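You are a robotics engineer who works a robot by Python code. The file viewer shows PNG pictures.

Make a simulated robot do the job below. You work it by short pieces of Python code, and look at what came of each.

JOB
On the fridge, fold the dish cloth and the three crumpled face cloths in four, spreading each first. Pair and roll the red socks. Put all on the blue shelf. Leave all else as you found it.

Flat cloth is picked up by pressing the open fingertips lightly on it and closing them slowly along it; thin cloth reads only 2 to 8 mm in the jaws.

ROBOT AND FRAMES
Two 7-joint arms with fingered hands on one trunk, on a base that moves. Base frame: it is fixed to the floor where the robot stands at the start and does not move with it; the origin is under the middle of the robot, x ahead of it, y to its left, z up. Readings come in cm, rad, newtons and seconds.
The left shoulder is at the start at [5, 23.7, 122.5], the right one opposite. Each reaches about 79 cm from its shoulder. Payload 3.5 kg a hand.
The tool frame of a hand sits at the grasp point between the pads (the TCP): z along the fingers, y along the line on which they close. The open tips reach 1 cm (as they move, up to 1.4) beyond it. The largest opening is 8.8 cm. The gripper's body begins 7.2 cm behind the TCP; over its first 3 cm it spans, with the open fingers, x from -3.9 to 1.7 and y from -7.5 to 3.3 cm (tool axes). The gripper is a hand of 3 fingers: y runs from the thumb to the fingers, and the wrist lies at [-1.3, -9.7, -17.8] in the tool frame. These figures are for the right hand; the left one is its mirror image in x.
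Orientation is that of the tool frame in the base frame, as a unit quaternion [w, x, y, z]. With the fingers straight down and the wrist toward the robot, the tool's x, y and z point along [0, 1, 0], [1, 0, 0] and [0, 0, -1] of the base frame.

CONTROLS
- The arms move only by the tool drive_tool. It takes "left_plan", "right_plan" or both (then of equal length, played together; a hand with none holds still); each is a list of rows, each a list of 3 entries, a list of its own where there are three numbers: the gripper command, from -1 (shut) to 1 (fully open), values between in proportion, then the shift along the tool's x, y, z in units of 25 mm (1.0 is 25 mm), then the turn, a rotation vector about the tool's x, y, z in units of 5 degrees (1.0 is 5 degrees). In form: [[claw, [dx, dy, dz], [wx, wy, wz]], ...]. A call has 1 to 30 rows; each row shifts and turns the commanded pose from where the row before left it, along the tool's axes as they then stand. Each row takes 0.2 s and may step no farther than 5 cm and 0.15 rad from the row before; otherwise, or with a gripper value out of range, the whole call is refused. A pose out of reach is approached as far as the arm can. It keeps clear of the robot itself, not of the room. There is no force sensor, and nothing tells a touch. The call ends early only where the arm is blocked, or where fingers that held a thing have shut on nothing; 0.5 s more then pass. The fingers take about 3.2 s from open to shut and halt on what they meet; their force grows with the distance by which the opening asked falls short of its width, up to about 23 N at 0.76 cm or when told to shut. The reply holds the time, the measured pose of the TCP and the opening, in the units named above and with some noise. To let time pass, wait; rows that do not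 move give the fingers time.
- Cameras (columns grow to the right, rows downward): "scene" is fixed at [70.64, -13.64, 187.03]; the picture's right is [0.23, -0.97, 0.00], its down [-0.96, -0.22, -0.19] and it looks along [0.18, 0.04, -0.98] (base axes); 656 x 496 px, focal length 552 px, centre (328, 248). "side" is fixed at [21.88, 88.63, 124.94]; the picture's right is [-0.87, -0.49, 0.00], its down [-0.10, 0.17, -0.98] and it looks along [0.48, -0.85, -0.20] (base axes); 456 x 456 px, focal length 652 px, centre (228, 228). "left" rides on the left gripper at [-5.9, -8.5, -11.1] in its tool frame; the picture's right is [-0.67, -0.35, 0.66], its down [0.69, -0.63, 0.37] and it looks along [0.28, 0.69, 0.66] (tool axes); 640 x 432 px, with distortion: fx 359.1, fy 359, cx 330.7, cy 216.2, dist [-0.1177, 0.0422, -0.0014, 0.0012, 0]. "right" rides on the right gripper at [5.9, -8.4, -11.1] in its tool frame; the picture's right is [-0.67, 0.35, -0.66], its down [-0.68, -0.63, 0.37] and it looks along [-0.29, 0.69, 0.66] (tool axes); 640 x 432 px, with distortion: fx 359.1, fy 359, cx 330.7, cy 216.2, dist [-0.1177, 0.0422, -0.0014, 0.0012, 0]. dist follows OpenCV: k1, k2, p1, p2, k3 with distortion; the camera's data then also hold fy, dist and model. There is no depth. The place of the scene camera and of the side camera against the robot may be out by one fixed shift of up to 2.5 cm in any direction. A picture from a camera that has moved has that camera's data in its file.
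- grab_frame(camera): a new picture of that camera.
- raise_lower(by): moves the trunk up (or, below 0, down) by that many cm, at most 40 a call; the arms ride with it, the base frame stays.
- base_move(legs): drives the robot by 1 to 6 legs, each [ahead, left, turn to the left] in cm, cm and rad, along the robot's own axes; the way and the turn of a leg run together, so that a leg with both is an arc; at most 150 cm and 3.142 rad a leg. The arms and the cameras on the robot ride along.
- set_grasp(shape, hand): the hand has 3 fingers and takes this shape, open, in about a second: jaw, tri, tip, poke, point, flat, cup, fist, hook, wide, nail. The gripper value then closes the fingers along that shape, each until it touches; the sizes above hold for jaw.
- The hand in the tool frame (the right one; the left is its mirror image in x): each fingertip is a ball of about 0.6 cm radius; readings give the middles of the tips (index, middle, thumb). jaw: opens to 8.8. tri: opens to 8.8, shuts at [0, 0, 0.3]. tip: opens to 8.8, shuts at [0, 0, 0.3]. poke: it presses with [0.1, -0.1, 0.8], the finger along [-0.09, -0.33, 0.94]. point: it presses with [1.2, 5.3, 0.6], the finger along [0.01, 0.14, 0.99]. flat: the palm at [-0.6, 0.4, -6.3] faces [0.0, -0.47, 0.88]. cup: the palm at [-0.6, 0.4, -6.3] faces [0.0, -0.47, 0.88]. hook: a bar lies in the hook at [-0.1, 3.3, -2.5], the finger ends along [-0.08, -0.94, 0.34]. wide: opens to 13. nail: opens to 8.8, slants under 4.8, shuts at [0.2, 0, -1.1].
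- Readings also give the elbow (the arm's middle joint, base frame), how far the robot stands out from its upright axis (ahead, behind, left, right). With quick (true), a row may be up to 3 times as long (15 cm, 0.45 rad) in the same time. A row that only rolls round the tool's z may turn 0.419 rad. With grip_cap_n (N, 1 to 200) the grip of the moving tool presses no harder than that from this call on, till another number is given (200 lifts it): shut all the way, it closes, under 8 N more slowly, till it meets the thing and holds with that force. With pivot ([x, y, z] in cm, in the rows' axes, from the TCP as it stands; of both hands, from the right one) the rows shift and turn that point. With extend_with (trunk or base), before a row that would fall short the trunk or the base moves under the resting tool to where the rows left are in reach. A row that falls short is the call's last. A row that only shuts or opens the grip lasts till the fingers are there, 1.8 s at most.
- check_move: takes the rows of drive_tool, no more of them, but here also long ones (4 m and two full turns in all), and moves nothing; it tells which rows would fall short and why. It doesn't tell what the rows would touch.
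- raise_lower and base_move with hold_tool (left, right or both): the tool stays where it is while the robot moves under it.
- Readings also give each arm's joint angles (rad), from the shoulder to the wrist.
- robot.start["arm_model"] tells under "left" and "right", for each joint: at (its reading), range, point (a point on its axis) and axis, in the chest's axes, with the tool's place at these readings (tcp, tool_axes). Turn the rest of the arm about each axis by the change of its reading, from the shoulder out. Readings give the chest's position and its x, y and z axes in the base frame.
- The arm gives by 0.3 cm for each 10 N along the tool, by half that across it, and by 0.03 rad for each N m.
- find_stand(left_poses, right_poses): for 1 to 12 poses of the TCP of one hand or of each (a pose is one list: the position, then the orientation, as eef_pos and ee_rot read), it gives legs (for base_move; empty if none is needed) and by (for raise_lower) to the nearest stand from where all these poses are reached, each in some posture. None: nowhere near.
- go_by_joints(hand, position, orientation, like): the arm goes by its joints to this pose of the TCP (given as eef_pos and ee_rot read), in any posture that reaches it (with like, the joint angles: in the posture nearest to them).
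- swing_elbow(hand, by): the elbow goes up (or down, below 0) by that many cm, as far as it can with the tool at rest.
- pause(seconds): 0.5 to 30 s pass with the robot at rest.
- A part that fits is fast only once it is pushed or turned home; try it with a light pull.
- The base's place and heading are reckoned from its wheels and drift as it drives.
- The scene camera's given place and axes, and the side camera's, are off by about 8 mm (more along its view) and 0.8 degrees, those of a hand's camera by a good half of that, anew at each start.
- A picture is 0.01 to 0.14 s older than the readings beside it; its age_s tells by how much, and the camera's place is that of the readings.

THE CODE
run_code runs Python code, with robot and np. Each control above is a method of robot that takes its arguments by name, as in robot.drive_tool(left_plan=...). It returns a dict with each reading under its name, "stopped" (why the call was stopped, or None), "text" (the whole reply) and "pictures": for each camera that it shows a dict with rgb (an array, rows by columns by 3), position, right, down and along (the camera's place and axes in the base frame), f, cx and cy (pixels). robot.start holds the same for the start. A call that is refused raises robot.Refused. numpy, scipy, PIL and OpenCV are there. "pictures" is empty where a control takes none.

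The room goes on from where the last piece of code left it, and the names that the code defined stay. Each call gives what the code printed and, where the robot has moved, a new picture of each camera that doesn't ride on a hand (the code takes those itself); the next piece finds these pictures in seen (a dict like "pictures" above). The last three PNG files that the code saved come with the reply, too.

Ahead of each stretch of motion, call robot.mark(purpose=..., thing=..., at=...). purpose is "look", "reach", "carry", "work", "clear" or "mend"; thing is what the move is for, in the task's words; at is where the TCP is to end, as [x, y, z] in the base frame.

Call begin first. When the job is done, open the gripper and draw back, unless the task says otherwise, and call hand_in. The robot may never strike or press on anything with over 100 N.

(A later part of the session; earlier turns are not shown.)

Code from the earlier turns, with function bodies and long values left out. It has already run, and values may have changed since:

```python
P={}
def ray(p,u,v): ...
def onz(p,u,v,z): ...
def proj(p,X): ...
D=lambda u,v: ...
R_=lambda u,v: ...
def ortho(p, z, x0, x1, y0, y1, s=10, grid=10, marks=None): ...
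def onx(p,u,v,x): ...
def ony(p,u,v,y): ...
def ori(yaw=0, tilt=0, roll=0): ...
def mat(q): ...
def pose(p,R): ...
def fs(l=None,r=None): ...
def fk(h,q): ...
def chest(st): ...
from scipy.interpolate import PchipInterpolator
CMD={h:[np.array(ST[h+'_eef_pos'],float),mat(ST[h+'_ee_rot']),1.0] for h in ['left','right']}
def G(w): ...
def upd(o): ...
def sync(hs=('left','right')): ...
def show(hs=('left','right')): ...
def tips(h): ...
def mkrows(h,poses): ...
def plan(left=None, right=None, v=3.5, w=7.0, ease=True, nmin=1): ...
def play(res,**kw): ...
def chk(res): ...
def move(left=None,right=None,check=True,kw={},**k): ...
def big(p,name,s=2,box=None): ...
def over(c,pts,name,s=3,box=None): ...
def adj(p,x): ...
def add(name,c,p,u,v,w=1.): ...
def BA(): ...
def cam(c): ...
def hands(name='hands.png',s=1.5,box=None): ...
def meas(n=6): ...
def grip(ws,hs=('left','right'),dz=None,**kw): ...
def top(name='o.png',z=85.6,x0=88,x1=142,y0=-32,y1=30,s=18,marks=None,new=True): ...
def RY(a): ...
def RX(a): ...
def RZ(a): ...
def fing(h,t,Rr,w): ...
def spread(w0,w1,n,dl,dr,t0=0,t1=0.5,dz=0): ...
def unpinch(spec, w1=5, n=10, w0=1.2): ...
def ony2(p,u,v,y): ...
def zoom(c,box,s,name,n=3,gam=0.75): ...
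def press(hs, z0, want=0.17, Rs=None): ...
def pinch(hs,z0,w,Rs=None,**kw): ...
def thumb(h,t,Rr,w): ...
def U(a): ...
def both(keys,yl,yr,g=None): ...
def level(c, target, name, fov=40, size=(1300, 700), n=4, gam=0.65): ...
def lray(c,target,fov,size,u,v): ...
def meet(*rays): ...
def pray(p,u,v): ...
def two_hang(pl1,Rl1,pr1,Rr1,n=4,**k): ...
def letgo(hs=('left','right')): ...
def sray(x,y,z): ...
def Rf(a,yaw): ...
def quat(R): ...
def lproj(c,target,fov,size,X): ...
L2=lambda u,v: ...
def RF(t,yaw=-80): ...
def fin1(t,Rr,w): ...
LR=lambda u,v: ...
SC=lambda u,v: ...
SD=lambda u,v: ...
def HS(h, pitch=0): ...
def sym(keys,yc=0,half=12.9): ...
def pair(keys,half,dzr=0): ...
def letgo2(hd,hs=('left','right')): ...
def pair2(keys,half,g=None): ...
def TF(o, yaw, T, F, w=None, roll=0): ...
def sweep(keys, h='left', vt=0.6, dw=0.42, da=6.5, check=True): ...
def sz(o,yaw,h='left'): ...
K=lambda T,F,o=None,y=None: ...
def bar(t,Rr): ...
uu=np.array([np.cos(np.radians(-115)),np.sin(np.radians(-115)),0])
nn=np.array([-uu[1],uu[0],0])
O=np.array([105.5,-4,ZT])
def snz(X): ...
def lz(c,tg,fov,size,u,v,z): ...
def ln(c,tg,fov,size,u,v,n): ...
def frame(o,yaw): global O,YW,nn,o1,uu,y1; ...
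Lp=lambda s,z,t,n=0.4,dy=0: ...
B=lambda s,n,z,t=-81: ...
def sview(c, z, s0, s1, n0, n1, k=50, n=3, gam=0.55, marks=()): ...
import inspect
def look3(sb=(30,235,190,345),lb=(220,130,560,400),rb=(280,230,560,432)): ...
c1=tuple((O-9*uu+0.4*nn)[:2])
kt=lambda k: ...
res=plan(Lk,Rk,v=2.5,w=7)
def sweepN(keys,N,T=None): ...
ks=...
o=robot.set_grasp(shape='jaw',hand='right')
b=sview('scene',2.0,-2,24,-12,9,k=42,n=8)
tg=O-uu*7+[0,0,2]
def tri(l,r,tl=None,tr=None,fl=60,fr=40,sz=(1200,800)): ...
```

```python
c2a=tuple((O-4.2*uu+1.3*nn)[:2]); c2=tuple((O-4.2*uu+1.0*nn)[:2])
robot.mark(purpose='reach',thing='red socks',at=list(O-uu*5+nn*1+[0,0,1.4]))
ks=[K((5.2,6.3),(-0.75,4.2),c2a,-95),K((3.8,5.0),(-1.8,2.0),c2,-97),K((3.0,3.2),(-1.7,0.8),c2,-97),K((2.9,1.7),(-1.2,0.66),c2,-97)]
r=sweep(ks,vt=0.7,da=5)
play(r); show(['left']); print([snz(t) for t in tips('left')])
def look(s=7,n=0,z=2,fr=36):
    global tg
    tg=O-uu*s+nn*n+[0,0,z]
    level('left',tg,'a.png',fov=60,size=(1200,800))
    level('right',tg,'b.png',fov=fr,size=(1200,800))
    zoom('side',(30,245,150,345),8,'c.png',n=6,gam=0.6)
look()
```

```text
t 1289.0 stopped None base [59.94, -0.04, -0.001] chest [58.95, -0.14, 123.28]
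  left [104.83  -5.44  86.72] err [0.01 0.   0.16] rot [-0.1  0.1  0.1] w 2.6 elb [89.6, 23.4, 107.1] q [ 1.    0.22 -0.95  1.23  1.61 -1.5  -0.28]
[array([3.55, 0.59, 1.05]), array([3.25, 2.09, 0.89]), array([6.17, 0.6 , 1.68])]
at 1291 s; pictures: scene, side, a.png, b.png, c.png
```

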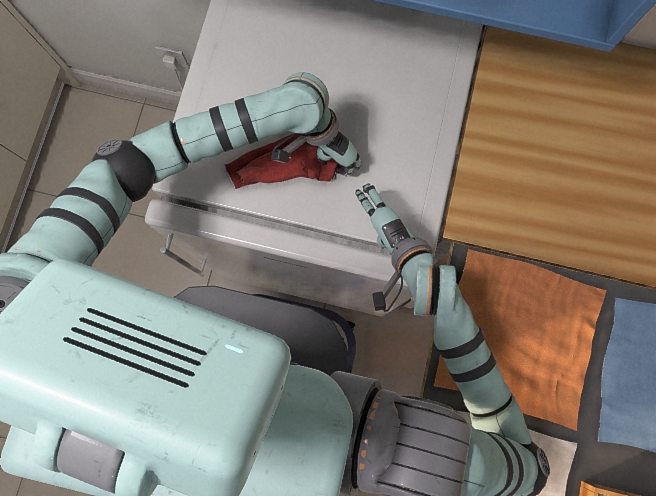

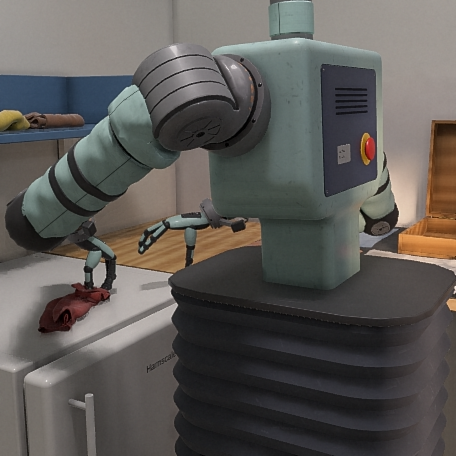

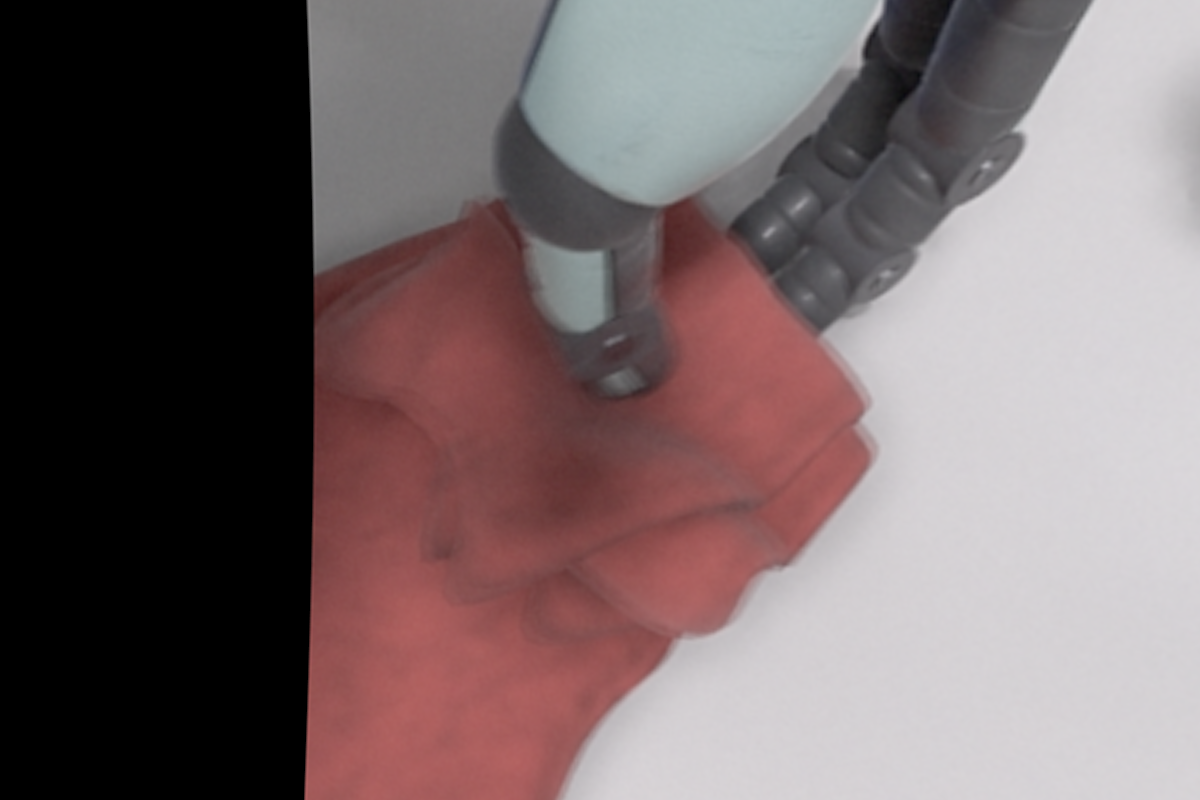

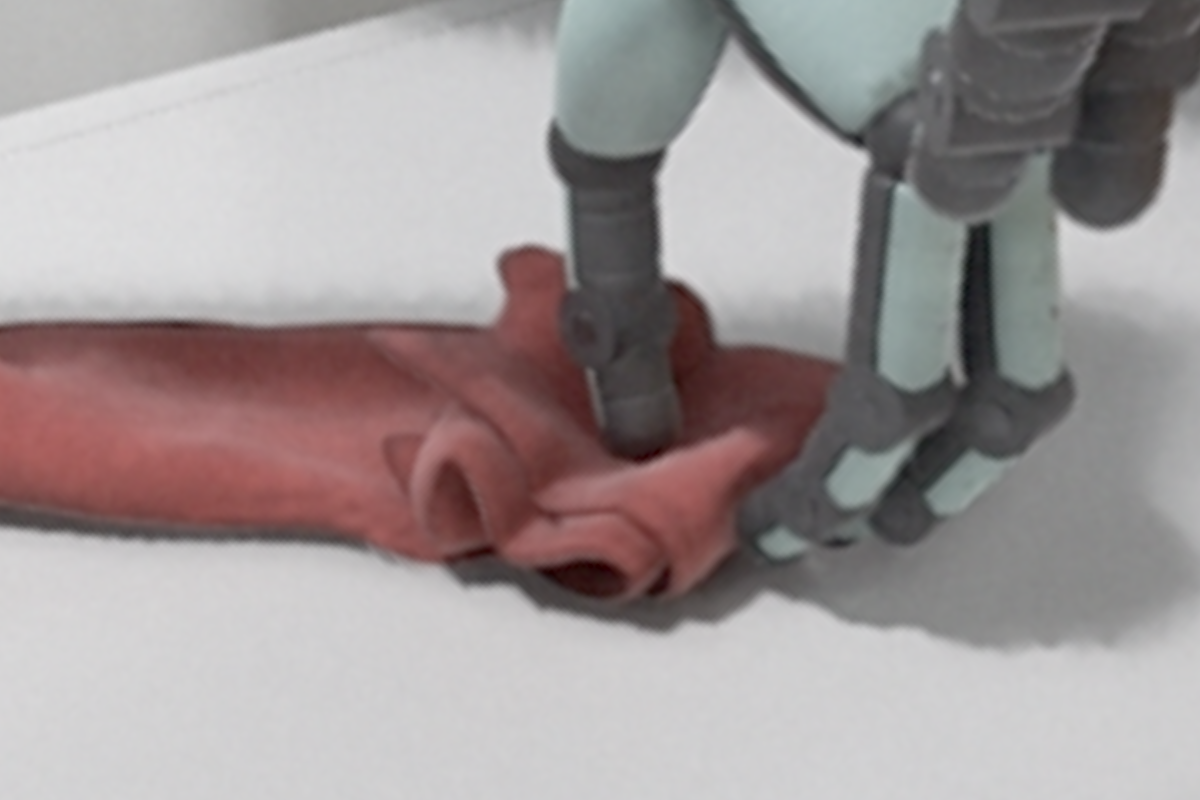

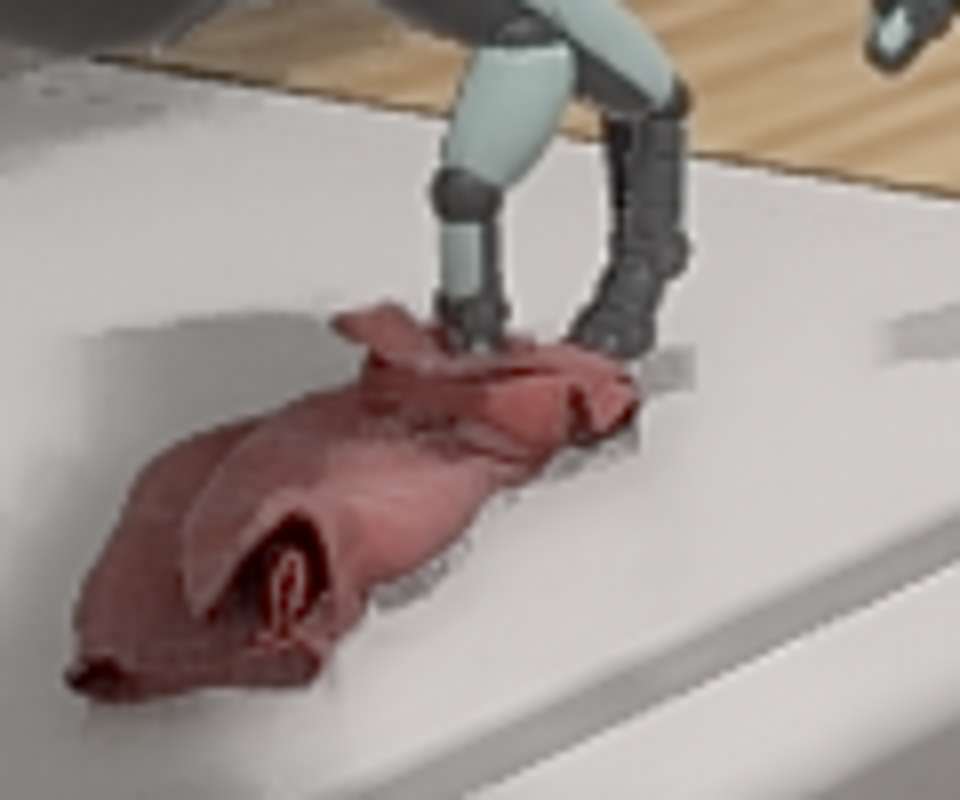

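```python
show(['left']); print([snz(t) for t in tips('left')])
look(s=6,fr=28)
print(snz(CMD['left'][0]),(CMD['left'][2]+1)*4.4)
```

```text
t 1289.0 stopped None base [59.94, -0.04, -0.001] chest [58.95, -0.14, 123.28]
  left [104.83  -5.44  86.72] err [0.01 0.   0.16] rot [-0.1  0.1  0.1] w 2.6 elb [89.6, 23.4, 107.1] q [ 1.    0.22 -0.95  1.23  1.61 -1.5  -0.28]
[array([3.55, 0.59, 1.05]), array([3.25, 2.09, 0.89]), array([6.17, 0.6 , 1.68])]
[4.99 0.87 1.41] 2.989846332906196
at 1294 s; pictures: a.png, b.png, c.png
```

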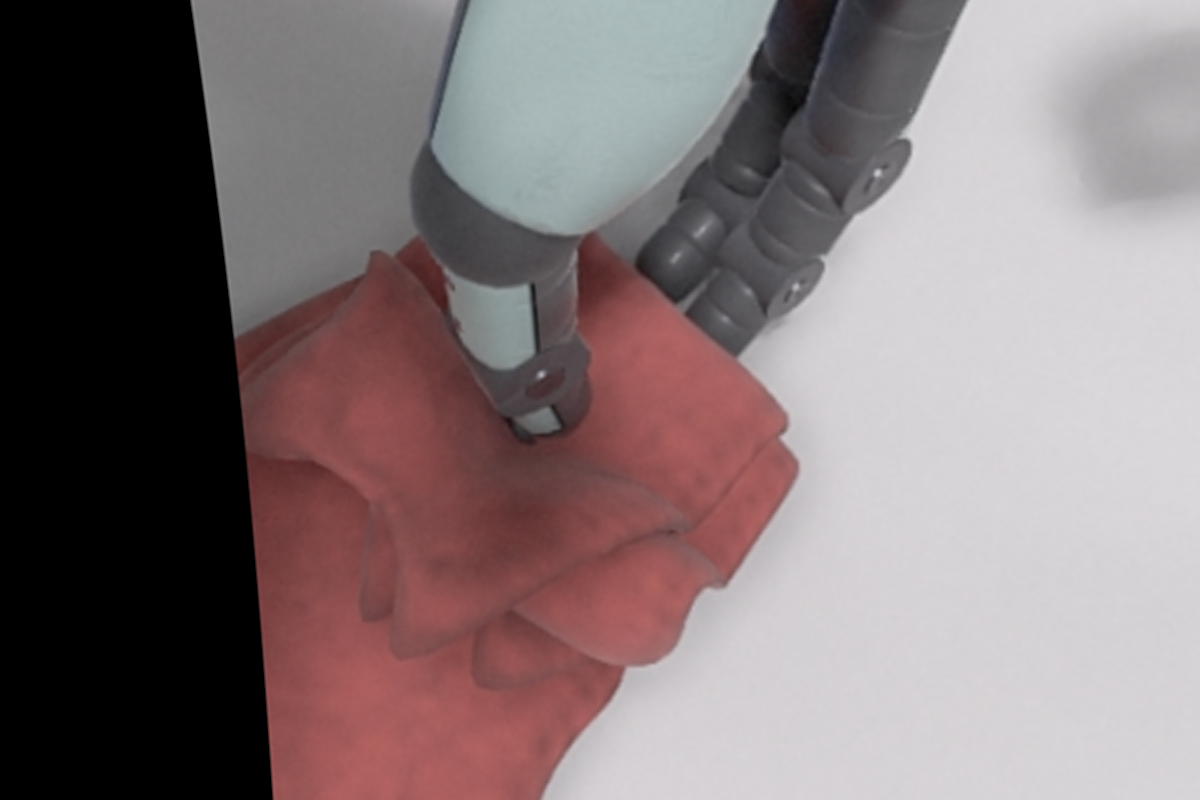

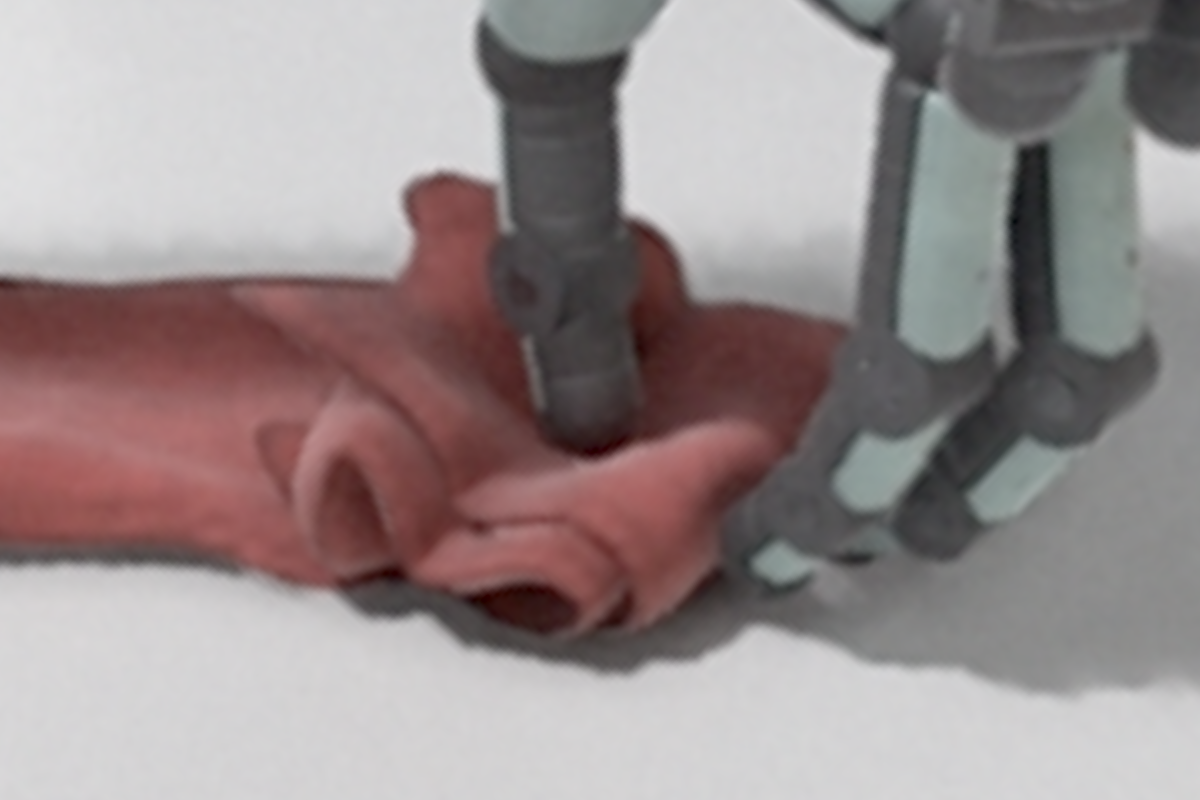

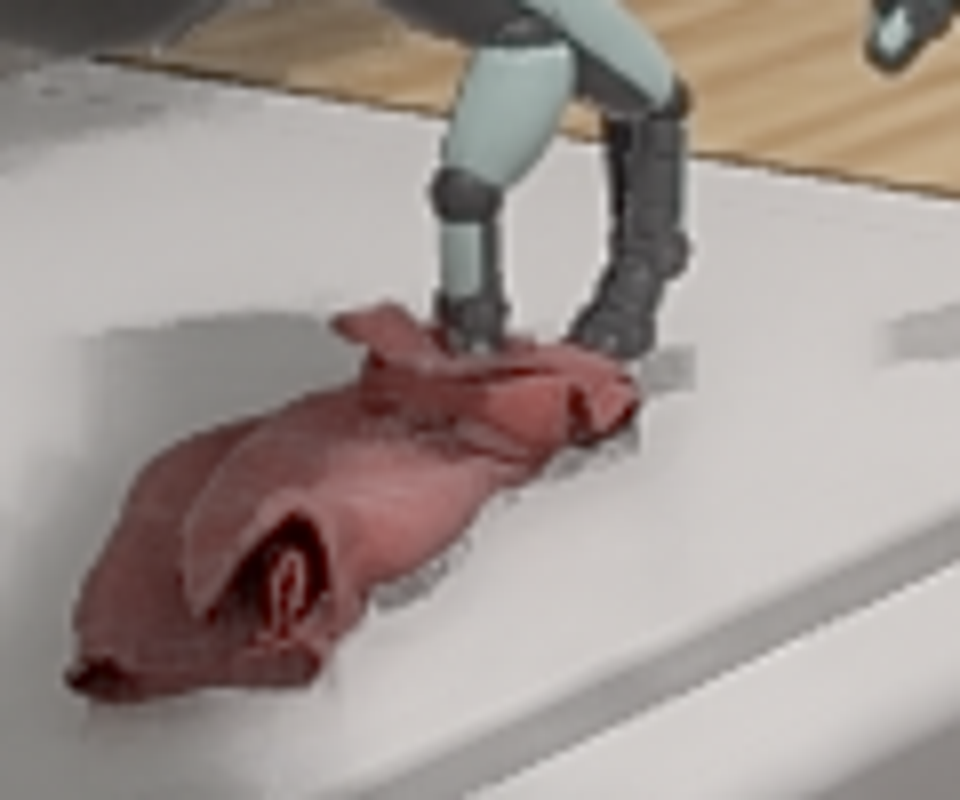

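```python
robot.mark(purpose='work',thing='red socks',at=list(O-uu*6.2+nn*0.8+[0,0,1.3]))
ks=[K((2.9,1.7),(-1.2,0.62),c2,-97),K((2.85,1.7),(0,0.52),c2,-97),K((2.8,1.75),(1.15,0.56),c2,-97)]
r=sweep(ks,vt=0.5,dw=0.45,da=5)
p,R,g=r['left'][-1]; r['left']+= [(p,R,G(0.3)),(p,R,-1.0)]
play(r); show(['left']); print([snz(t) for t in tips('left')])
look(s=6,fr=28)
```

```text
t 1296.5 stopped None base [59.94, -0.04, -0.001] chest [58.96, -0.2, 123.28]
  left [104.98  -4.41  86.68] err [ 0.04 -0.01  0.18] rot [0.  0.  0.1] w 0.5 elb [91.0, 19.1, 110.1] q [ 1.15  0.12 -1.1   1.09  1.6  -1.72 -0.06]
[array([5.53, 0.31, 0.89]), array([5.63, 1.63, 0.99]), array([6.73, 0.49, 1.69])]
at 1298 s; pictures: scene, side, a.png, b.png, c.png
```

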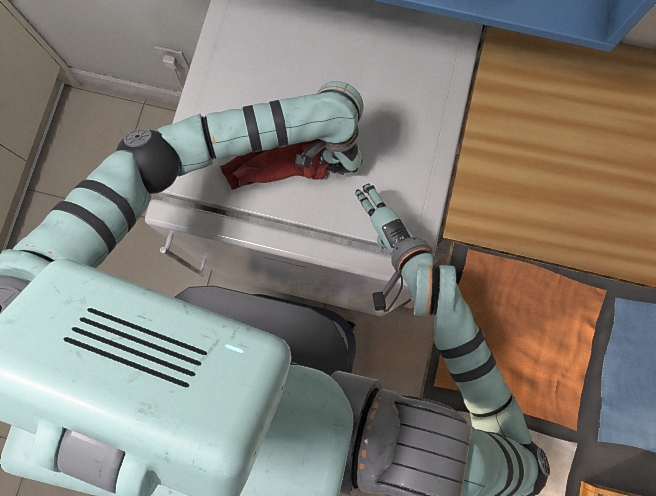

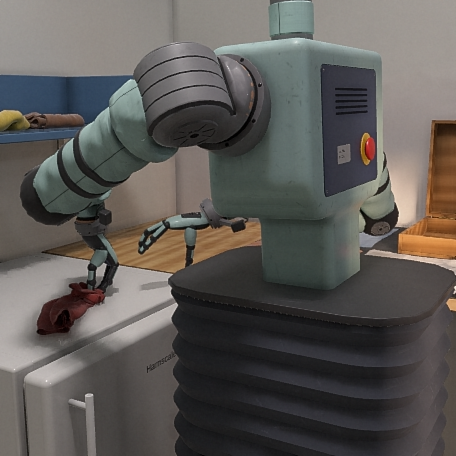

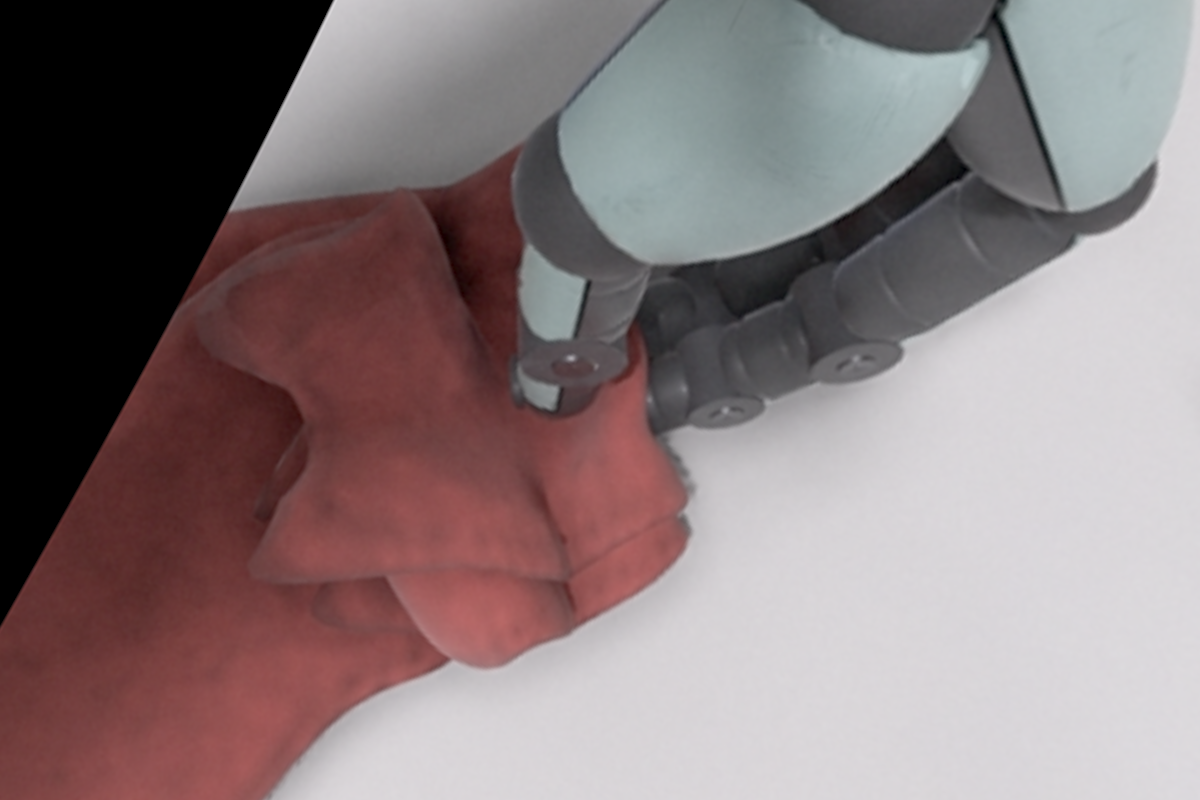

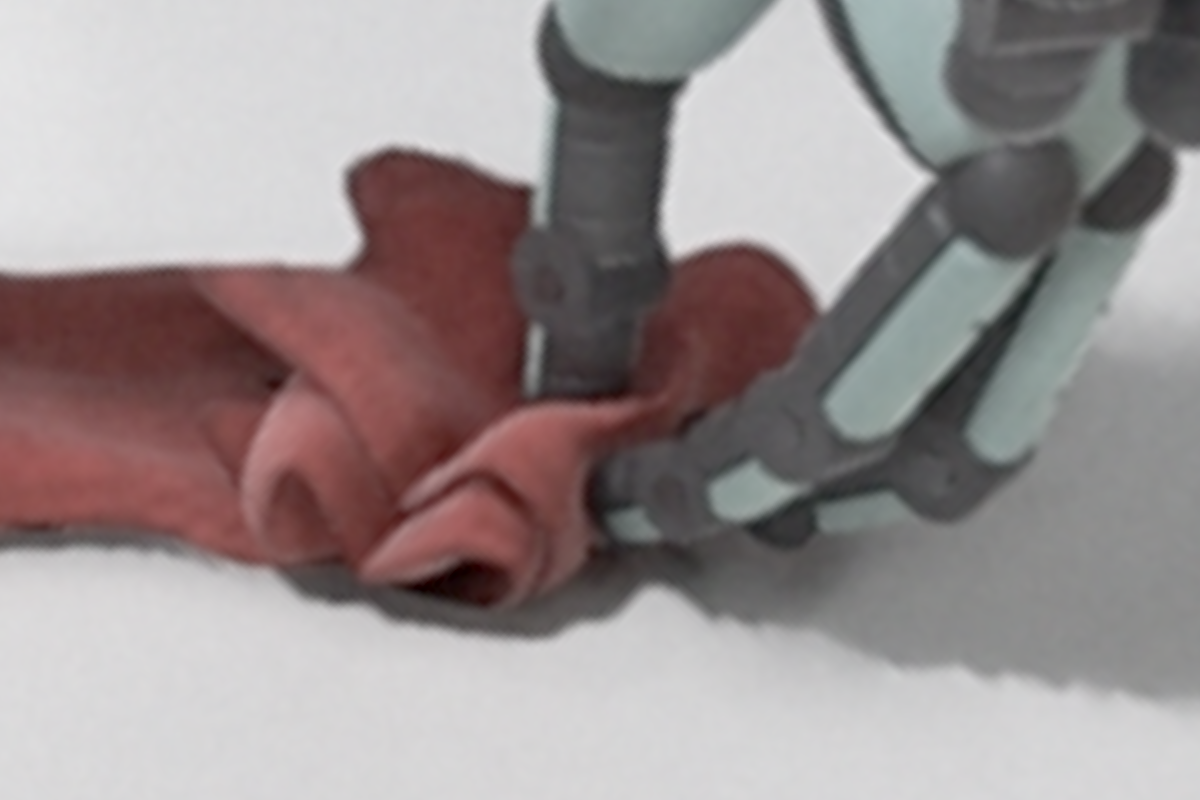

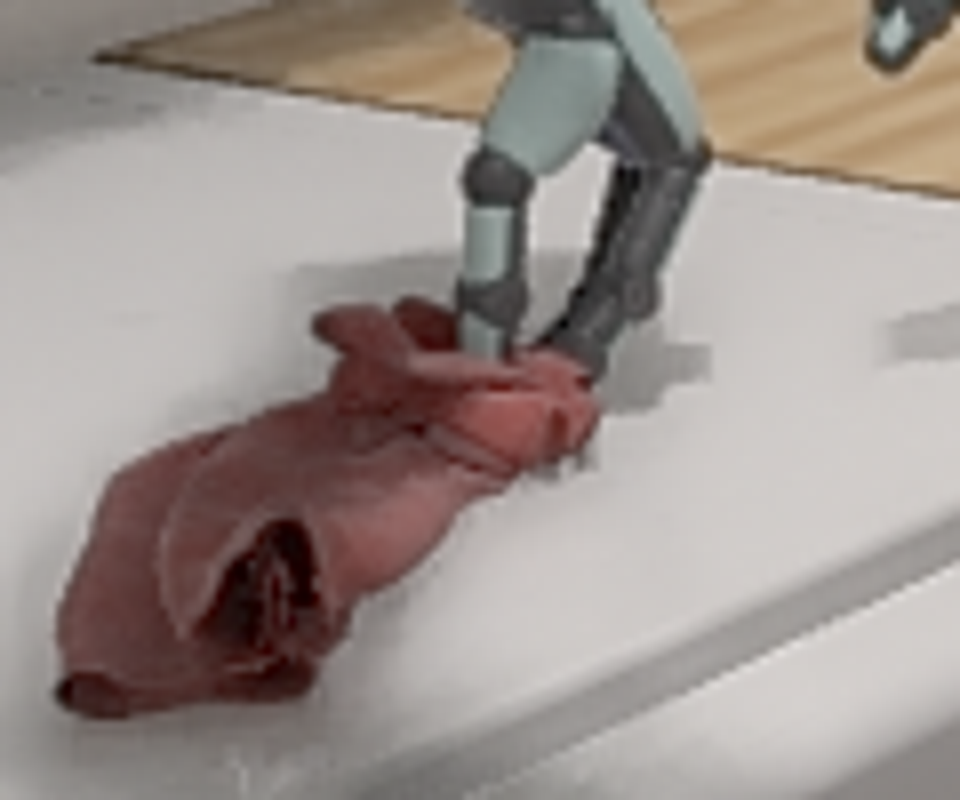

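```python
def LP(s,n,z,yaw,t): return (O-uu*s+nn*n+[0,0,z],ori(yaw,t),None)
print(snz(CMD['left'][0]))
robot.mark(purpose='work',thing='red socks',at=list(LP(13.2,-3,3.2,0,0)[0]))
move(left=[LP(6.9,0.5,3.5,-93,-18),LP(8.7,0,5.2,-85,2),LP(10.8,-1.1,5.4,-75,20)],v=0.9,w=5)
show(['left']); print([snz(t) for t in tips('left')])
look(s=10,n=-1,z=3,fr=32)
```

```text
[6.03 0.71 1.35]
t 1301.5 stopped None base [59.94, -0.04, -0.001] chest [58.9, -0.11, 123.29]
  left [104.46   0.69  90.69] err [-0.06  0.01  0.14] rot [ 0.1  0.2 -0.1] w 0.34 elb [80.4, 34.6, 100.5] q [ 0.56  0.48 -0.62  1.7   1.53 -1.09 -0.35]
[array([ 9.73, -1.2 ,  5.41]), array([10.49,  0.02,  5.63]), array([11.12, -1.53,  5.22])]
at 1303 s; pictures: scene, side, a.png, b.png, c.png
```

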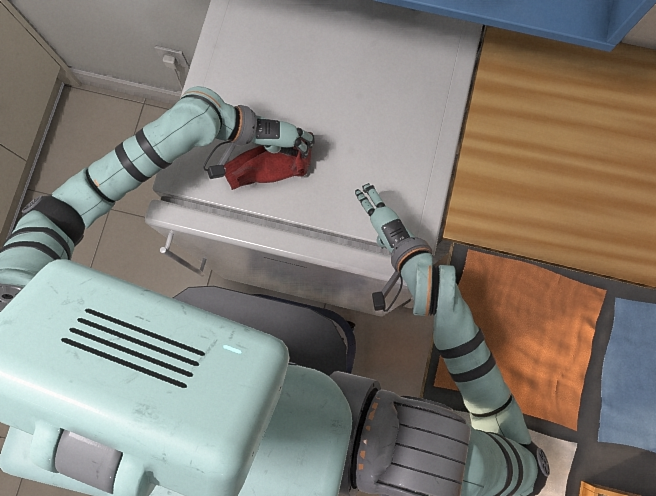

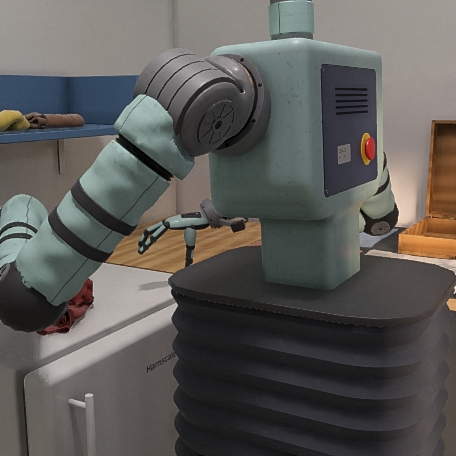

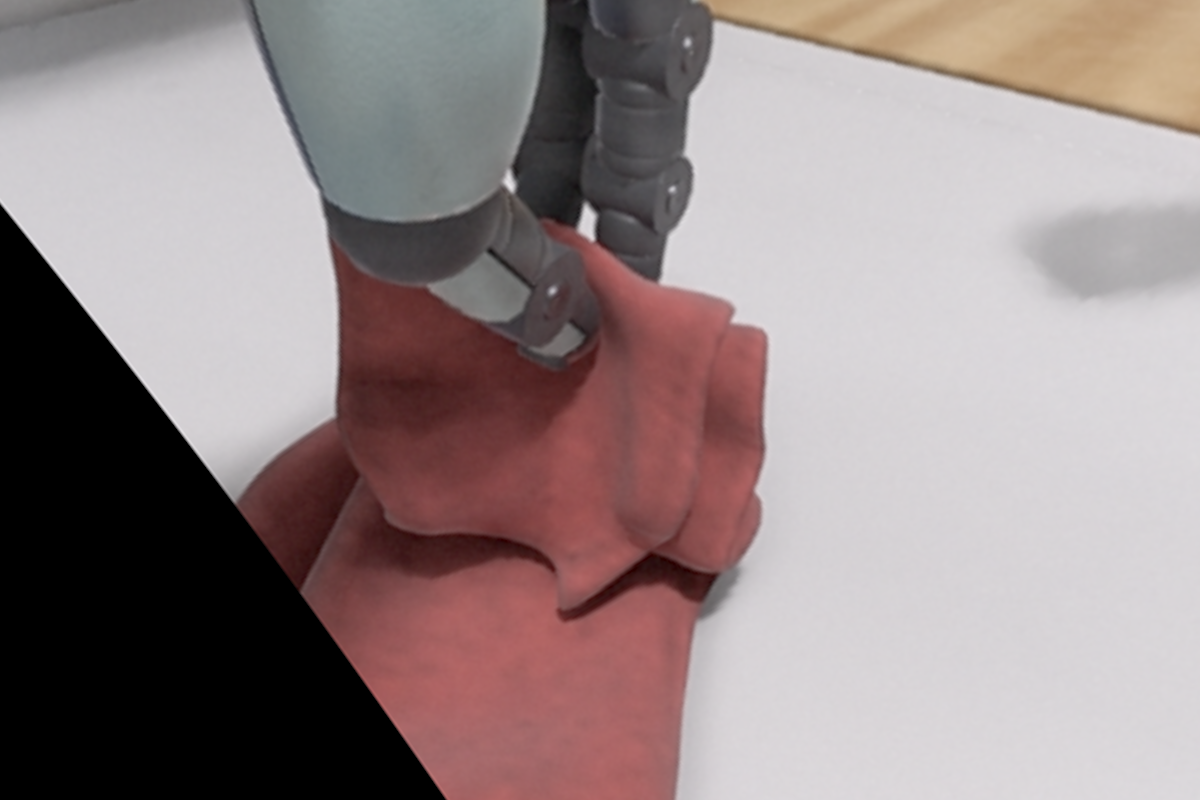

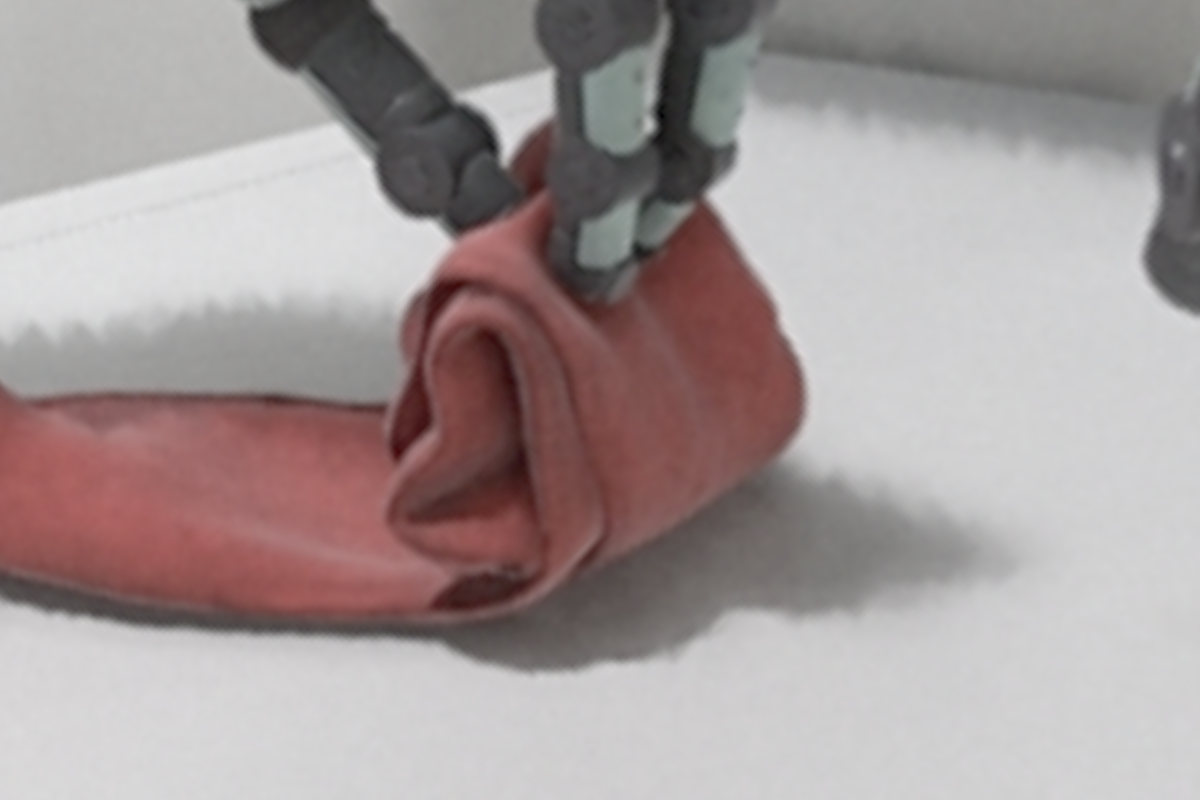

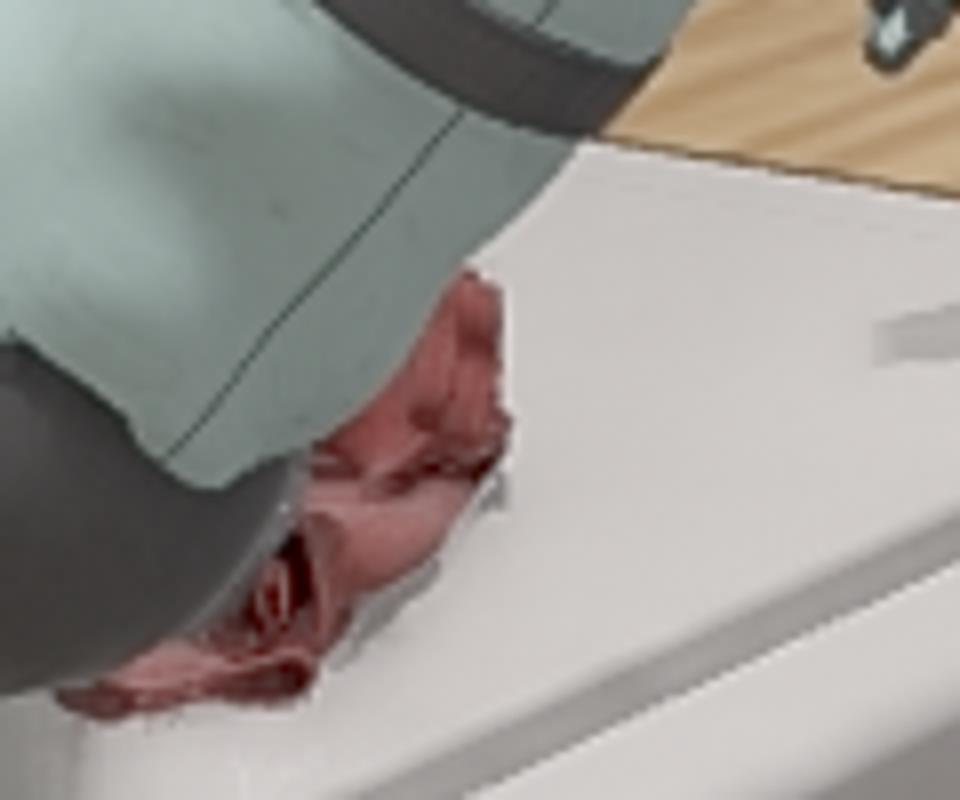

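```python
move(left=[LP(12.6,-2.5,5.3,-67,34),LP(14.0,-3.8,4.3,-63,43)],v=0.8,w=5)
show(['left']); print([snz(t) for t in tips('left')])
look(s=12.5,n=-2.3,z=2.5,fr=30)
b=sview('scene',2.0,2,28,-16,7,k=42,n=8); b.save('c.png')
```

```text
t 1306.9 stopped None base [59.94, -0.04, -0.001] chest [58.84, -0.1, 123.29]
  left [102.77   4.46  89.59] err [-0.04 -0.05  0.14] rot [ 0.2  0.1 -0.2] w 0.32 elb [69.4, 34.9, 95.7] q [ 0.17  0.42 -0.4   1.76  1.76 -0.78 -0.95]
[array([12.91, -3.66,  4.66]), array([13.83, -2.51,  4.87]), array([14.08, -4.15,  3.96])]
at 1309 s; pictures: scene, side, a.png, b.png, c.png
```

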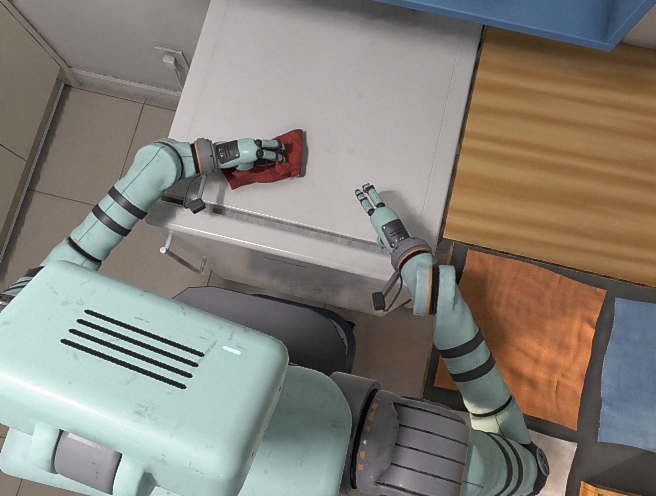

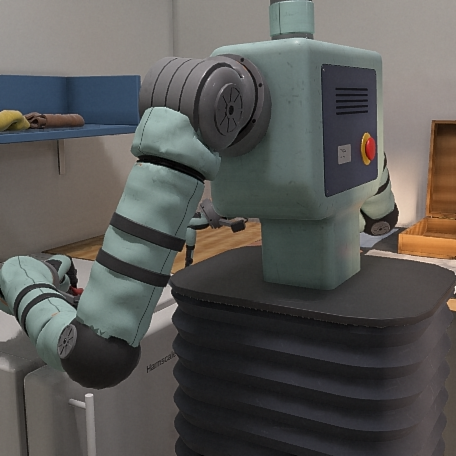

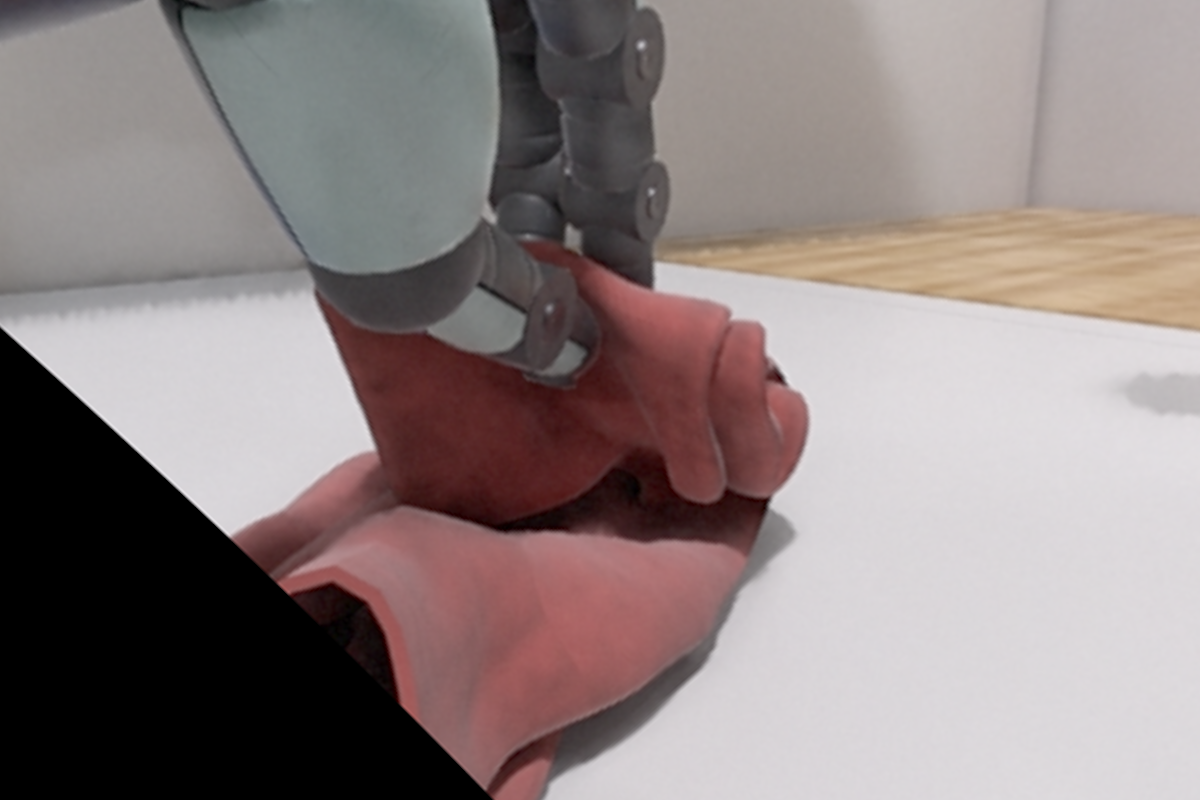

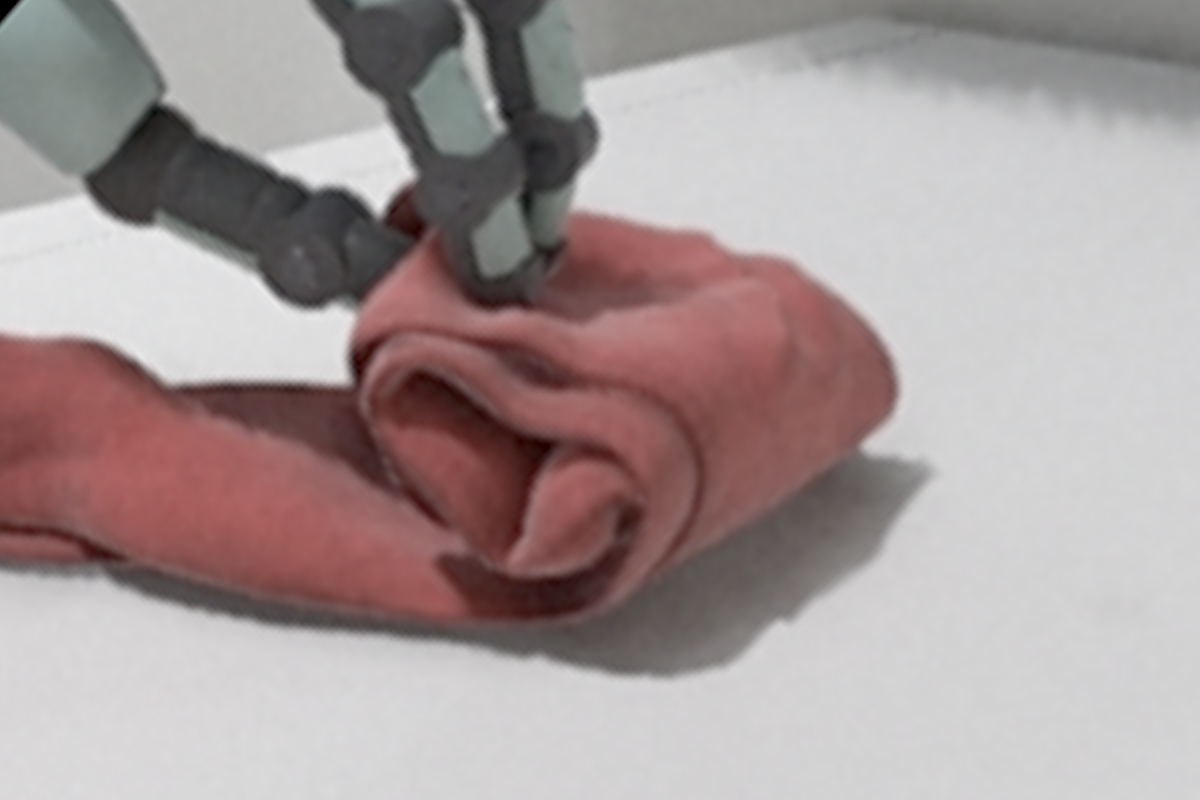

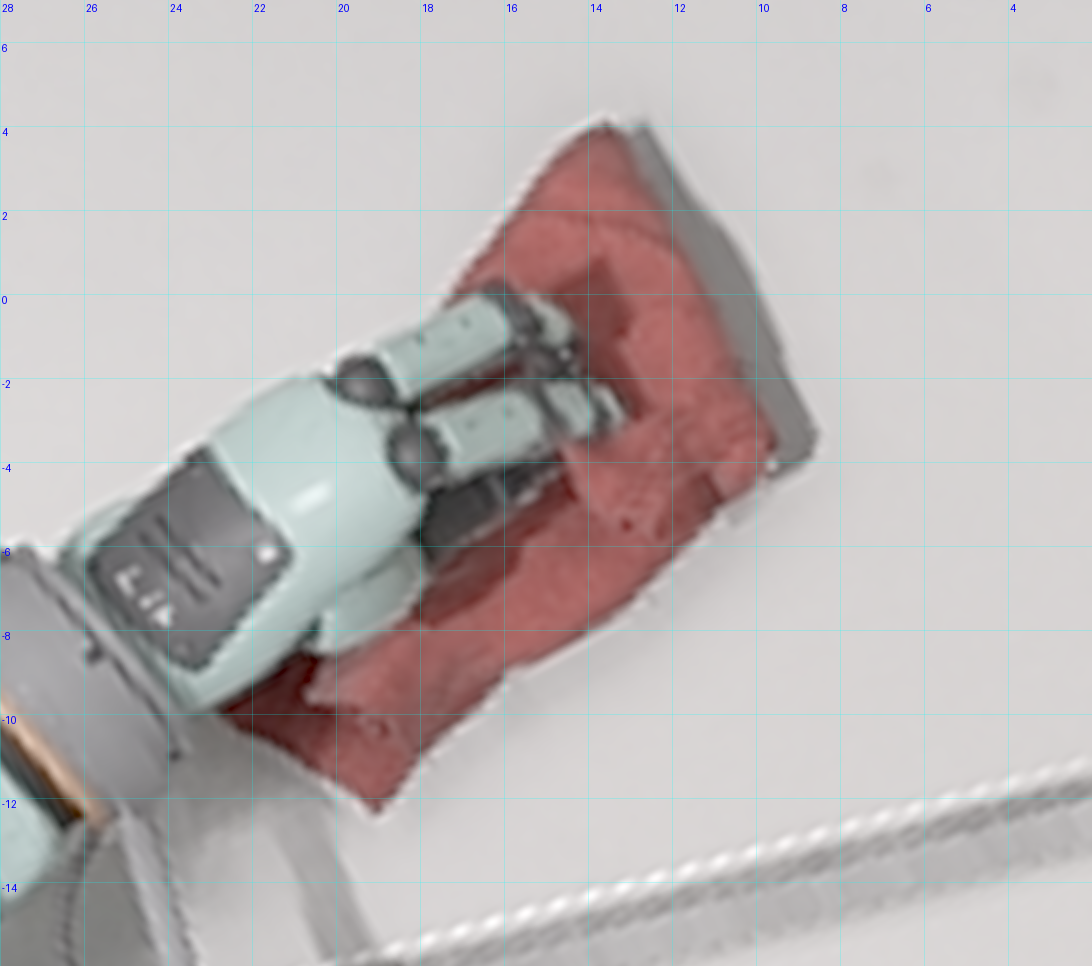

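```python
move(left=[LP(15.0,-4.7,3.6,-63,44),LP(15.6,-5.3,2.7,-63,44)],v=0.6,w=5)
show(['left']); print([snz(t) for t in tips('left')])
look(s=13.5,n=-3,z=2.2,fr=30)
b=sview('scene',2.0,2,28,-16,7,k=42,n=8); b.save('c.png')
```

```text
t 1313.7 stopped None base [59.94, -0.04, -0.001] chest [58.85, -0.09, 123.29]
  left [101.77   6.41  88.01] err [-0.04 -0.05  0.16] rot [0.1 0.3 0.1] w 0.32 elb [67.5, 35.1, 95.4] q [ 0.11  0.42 -0.36  1.74  1.87 -0.81 -1.08]
[array([14.52, -5.15,  3.1 ]), array([15.44, -4.01,  3.3 ]), array([15.67, -5.64,  2.37])]
at 1316 s; pictures: scene, side, a.png, b.png, c.png
```

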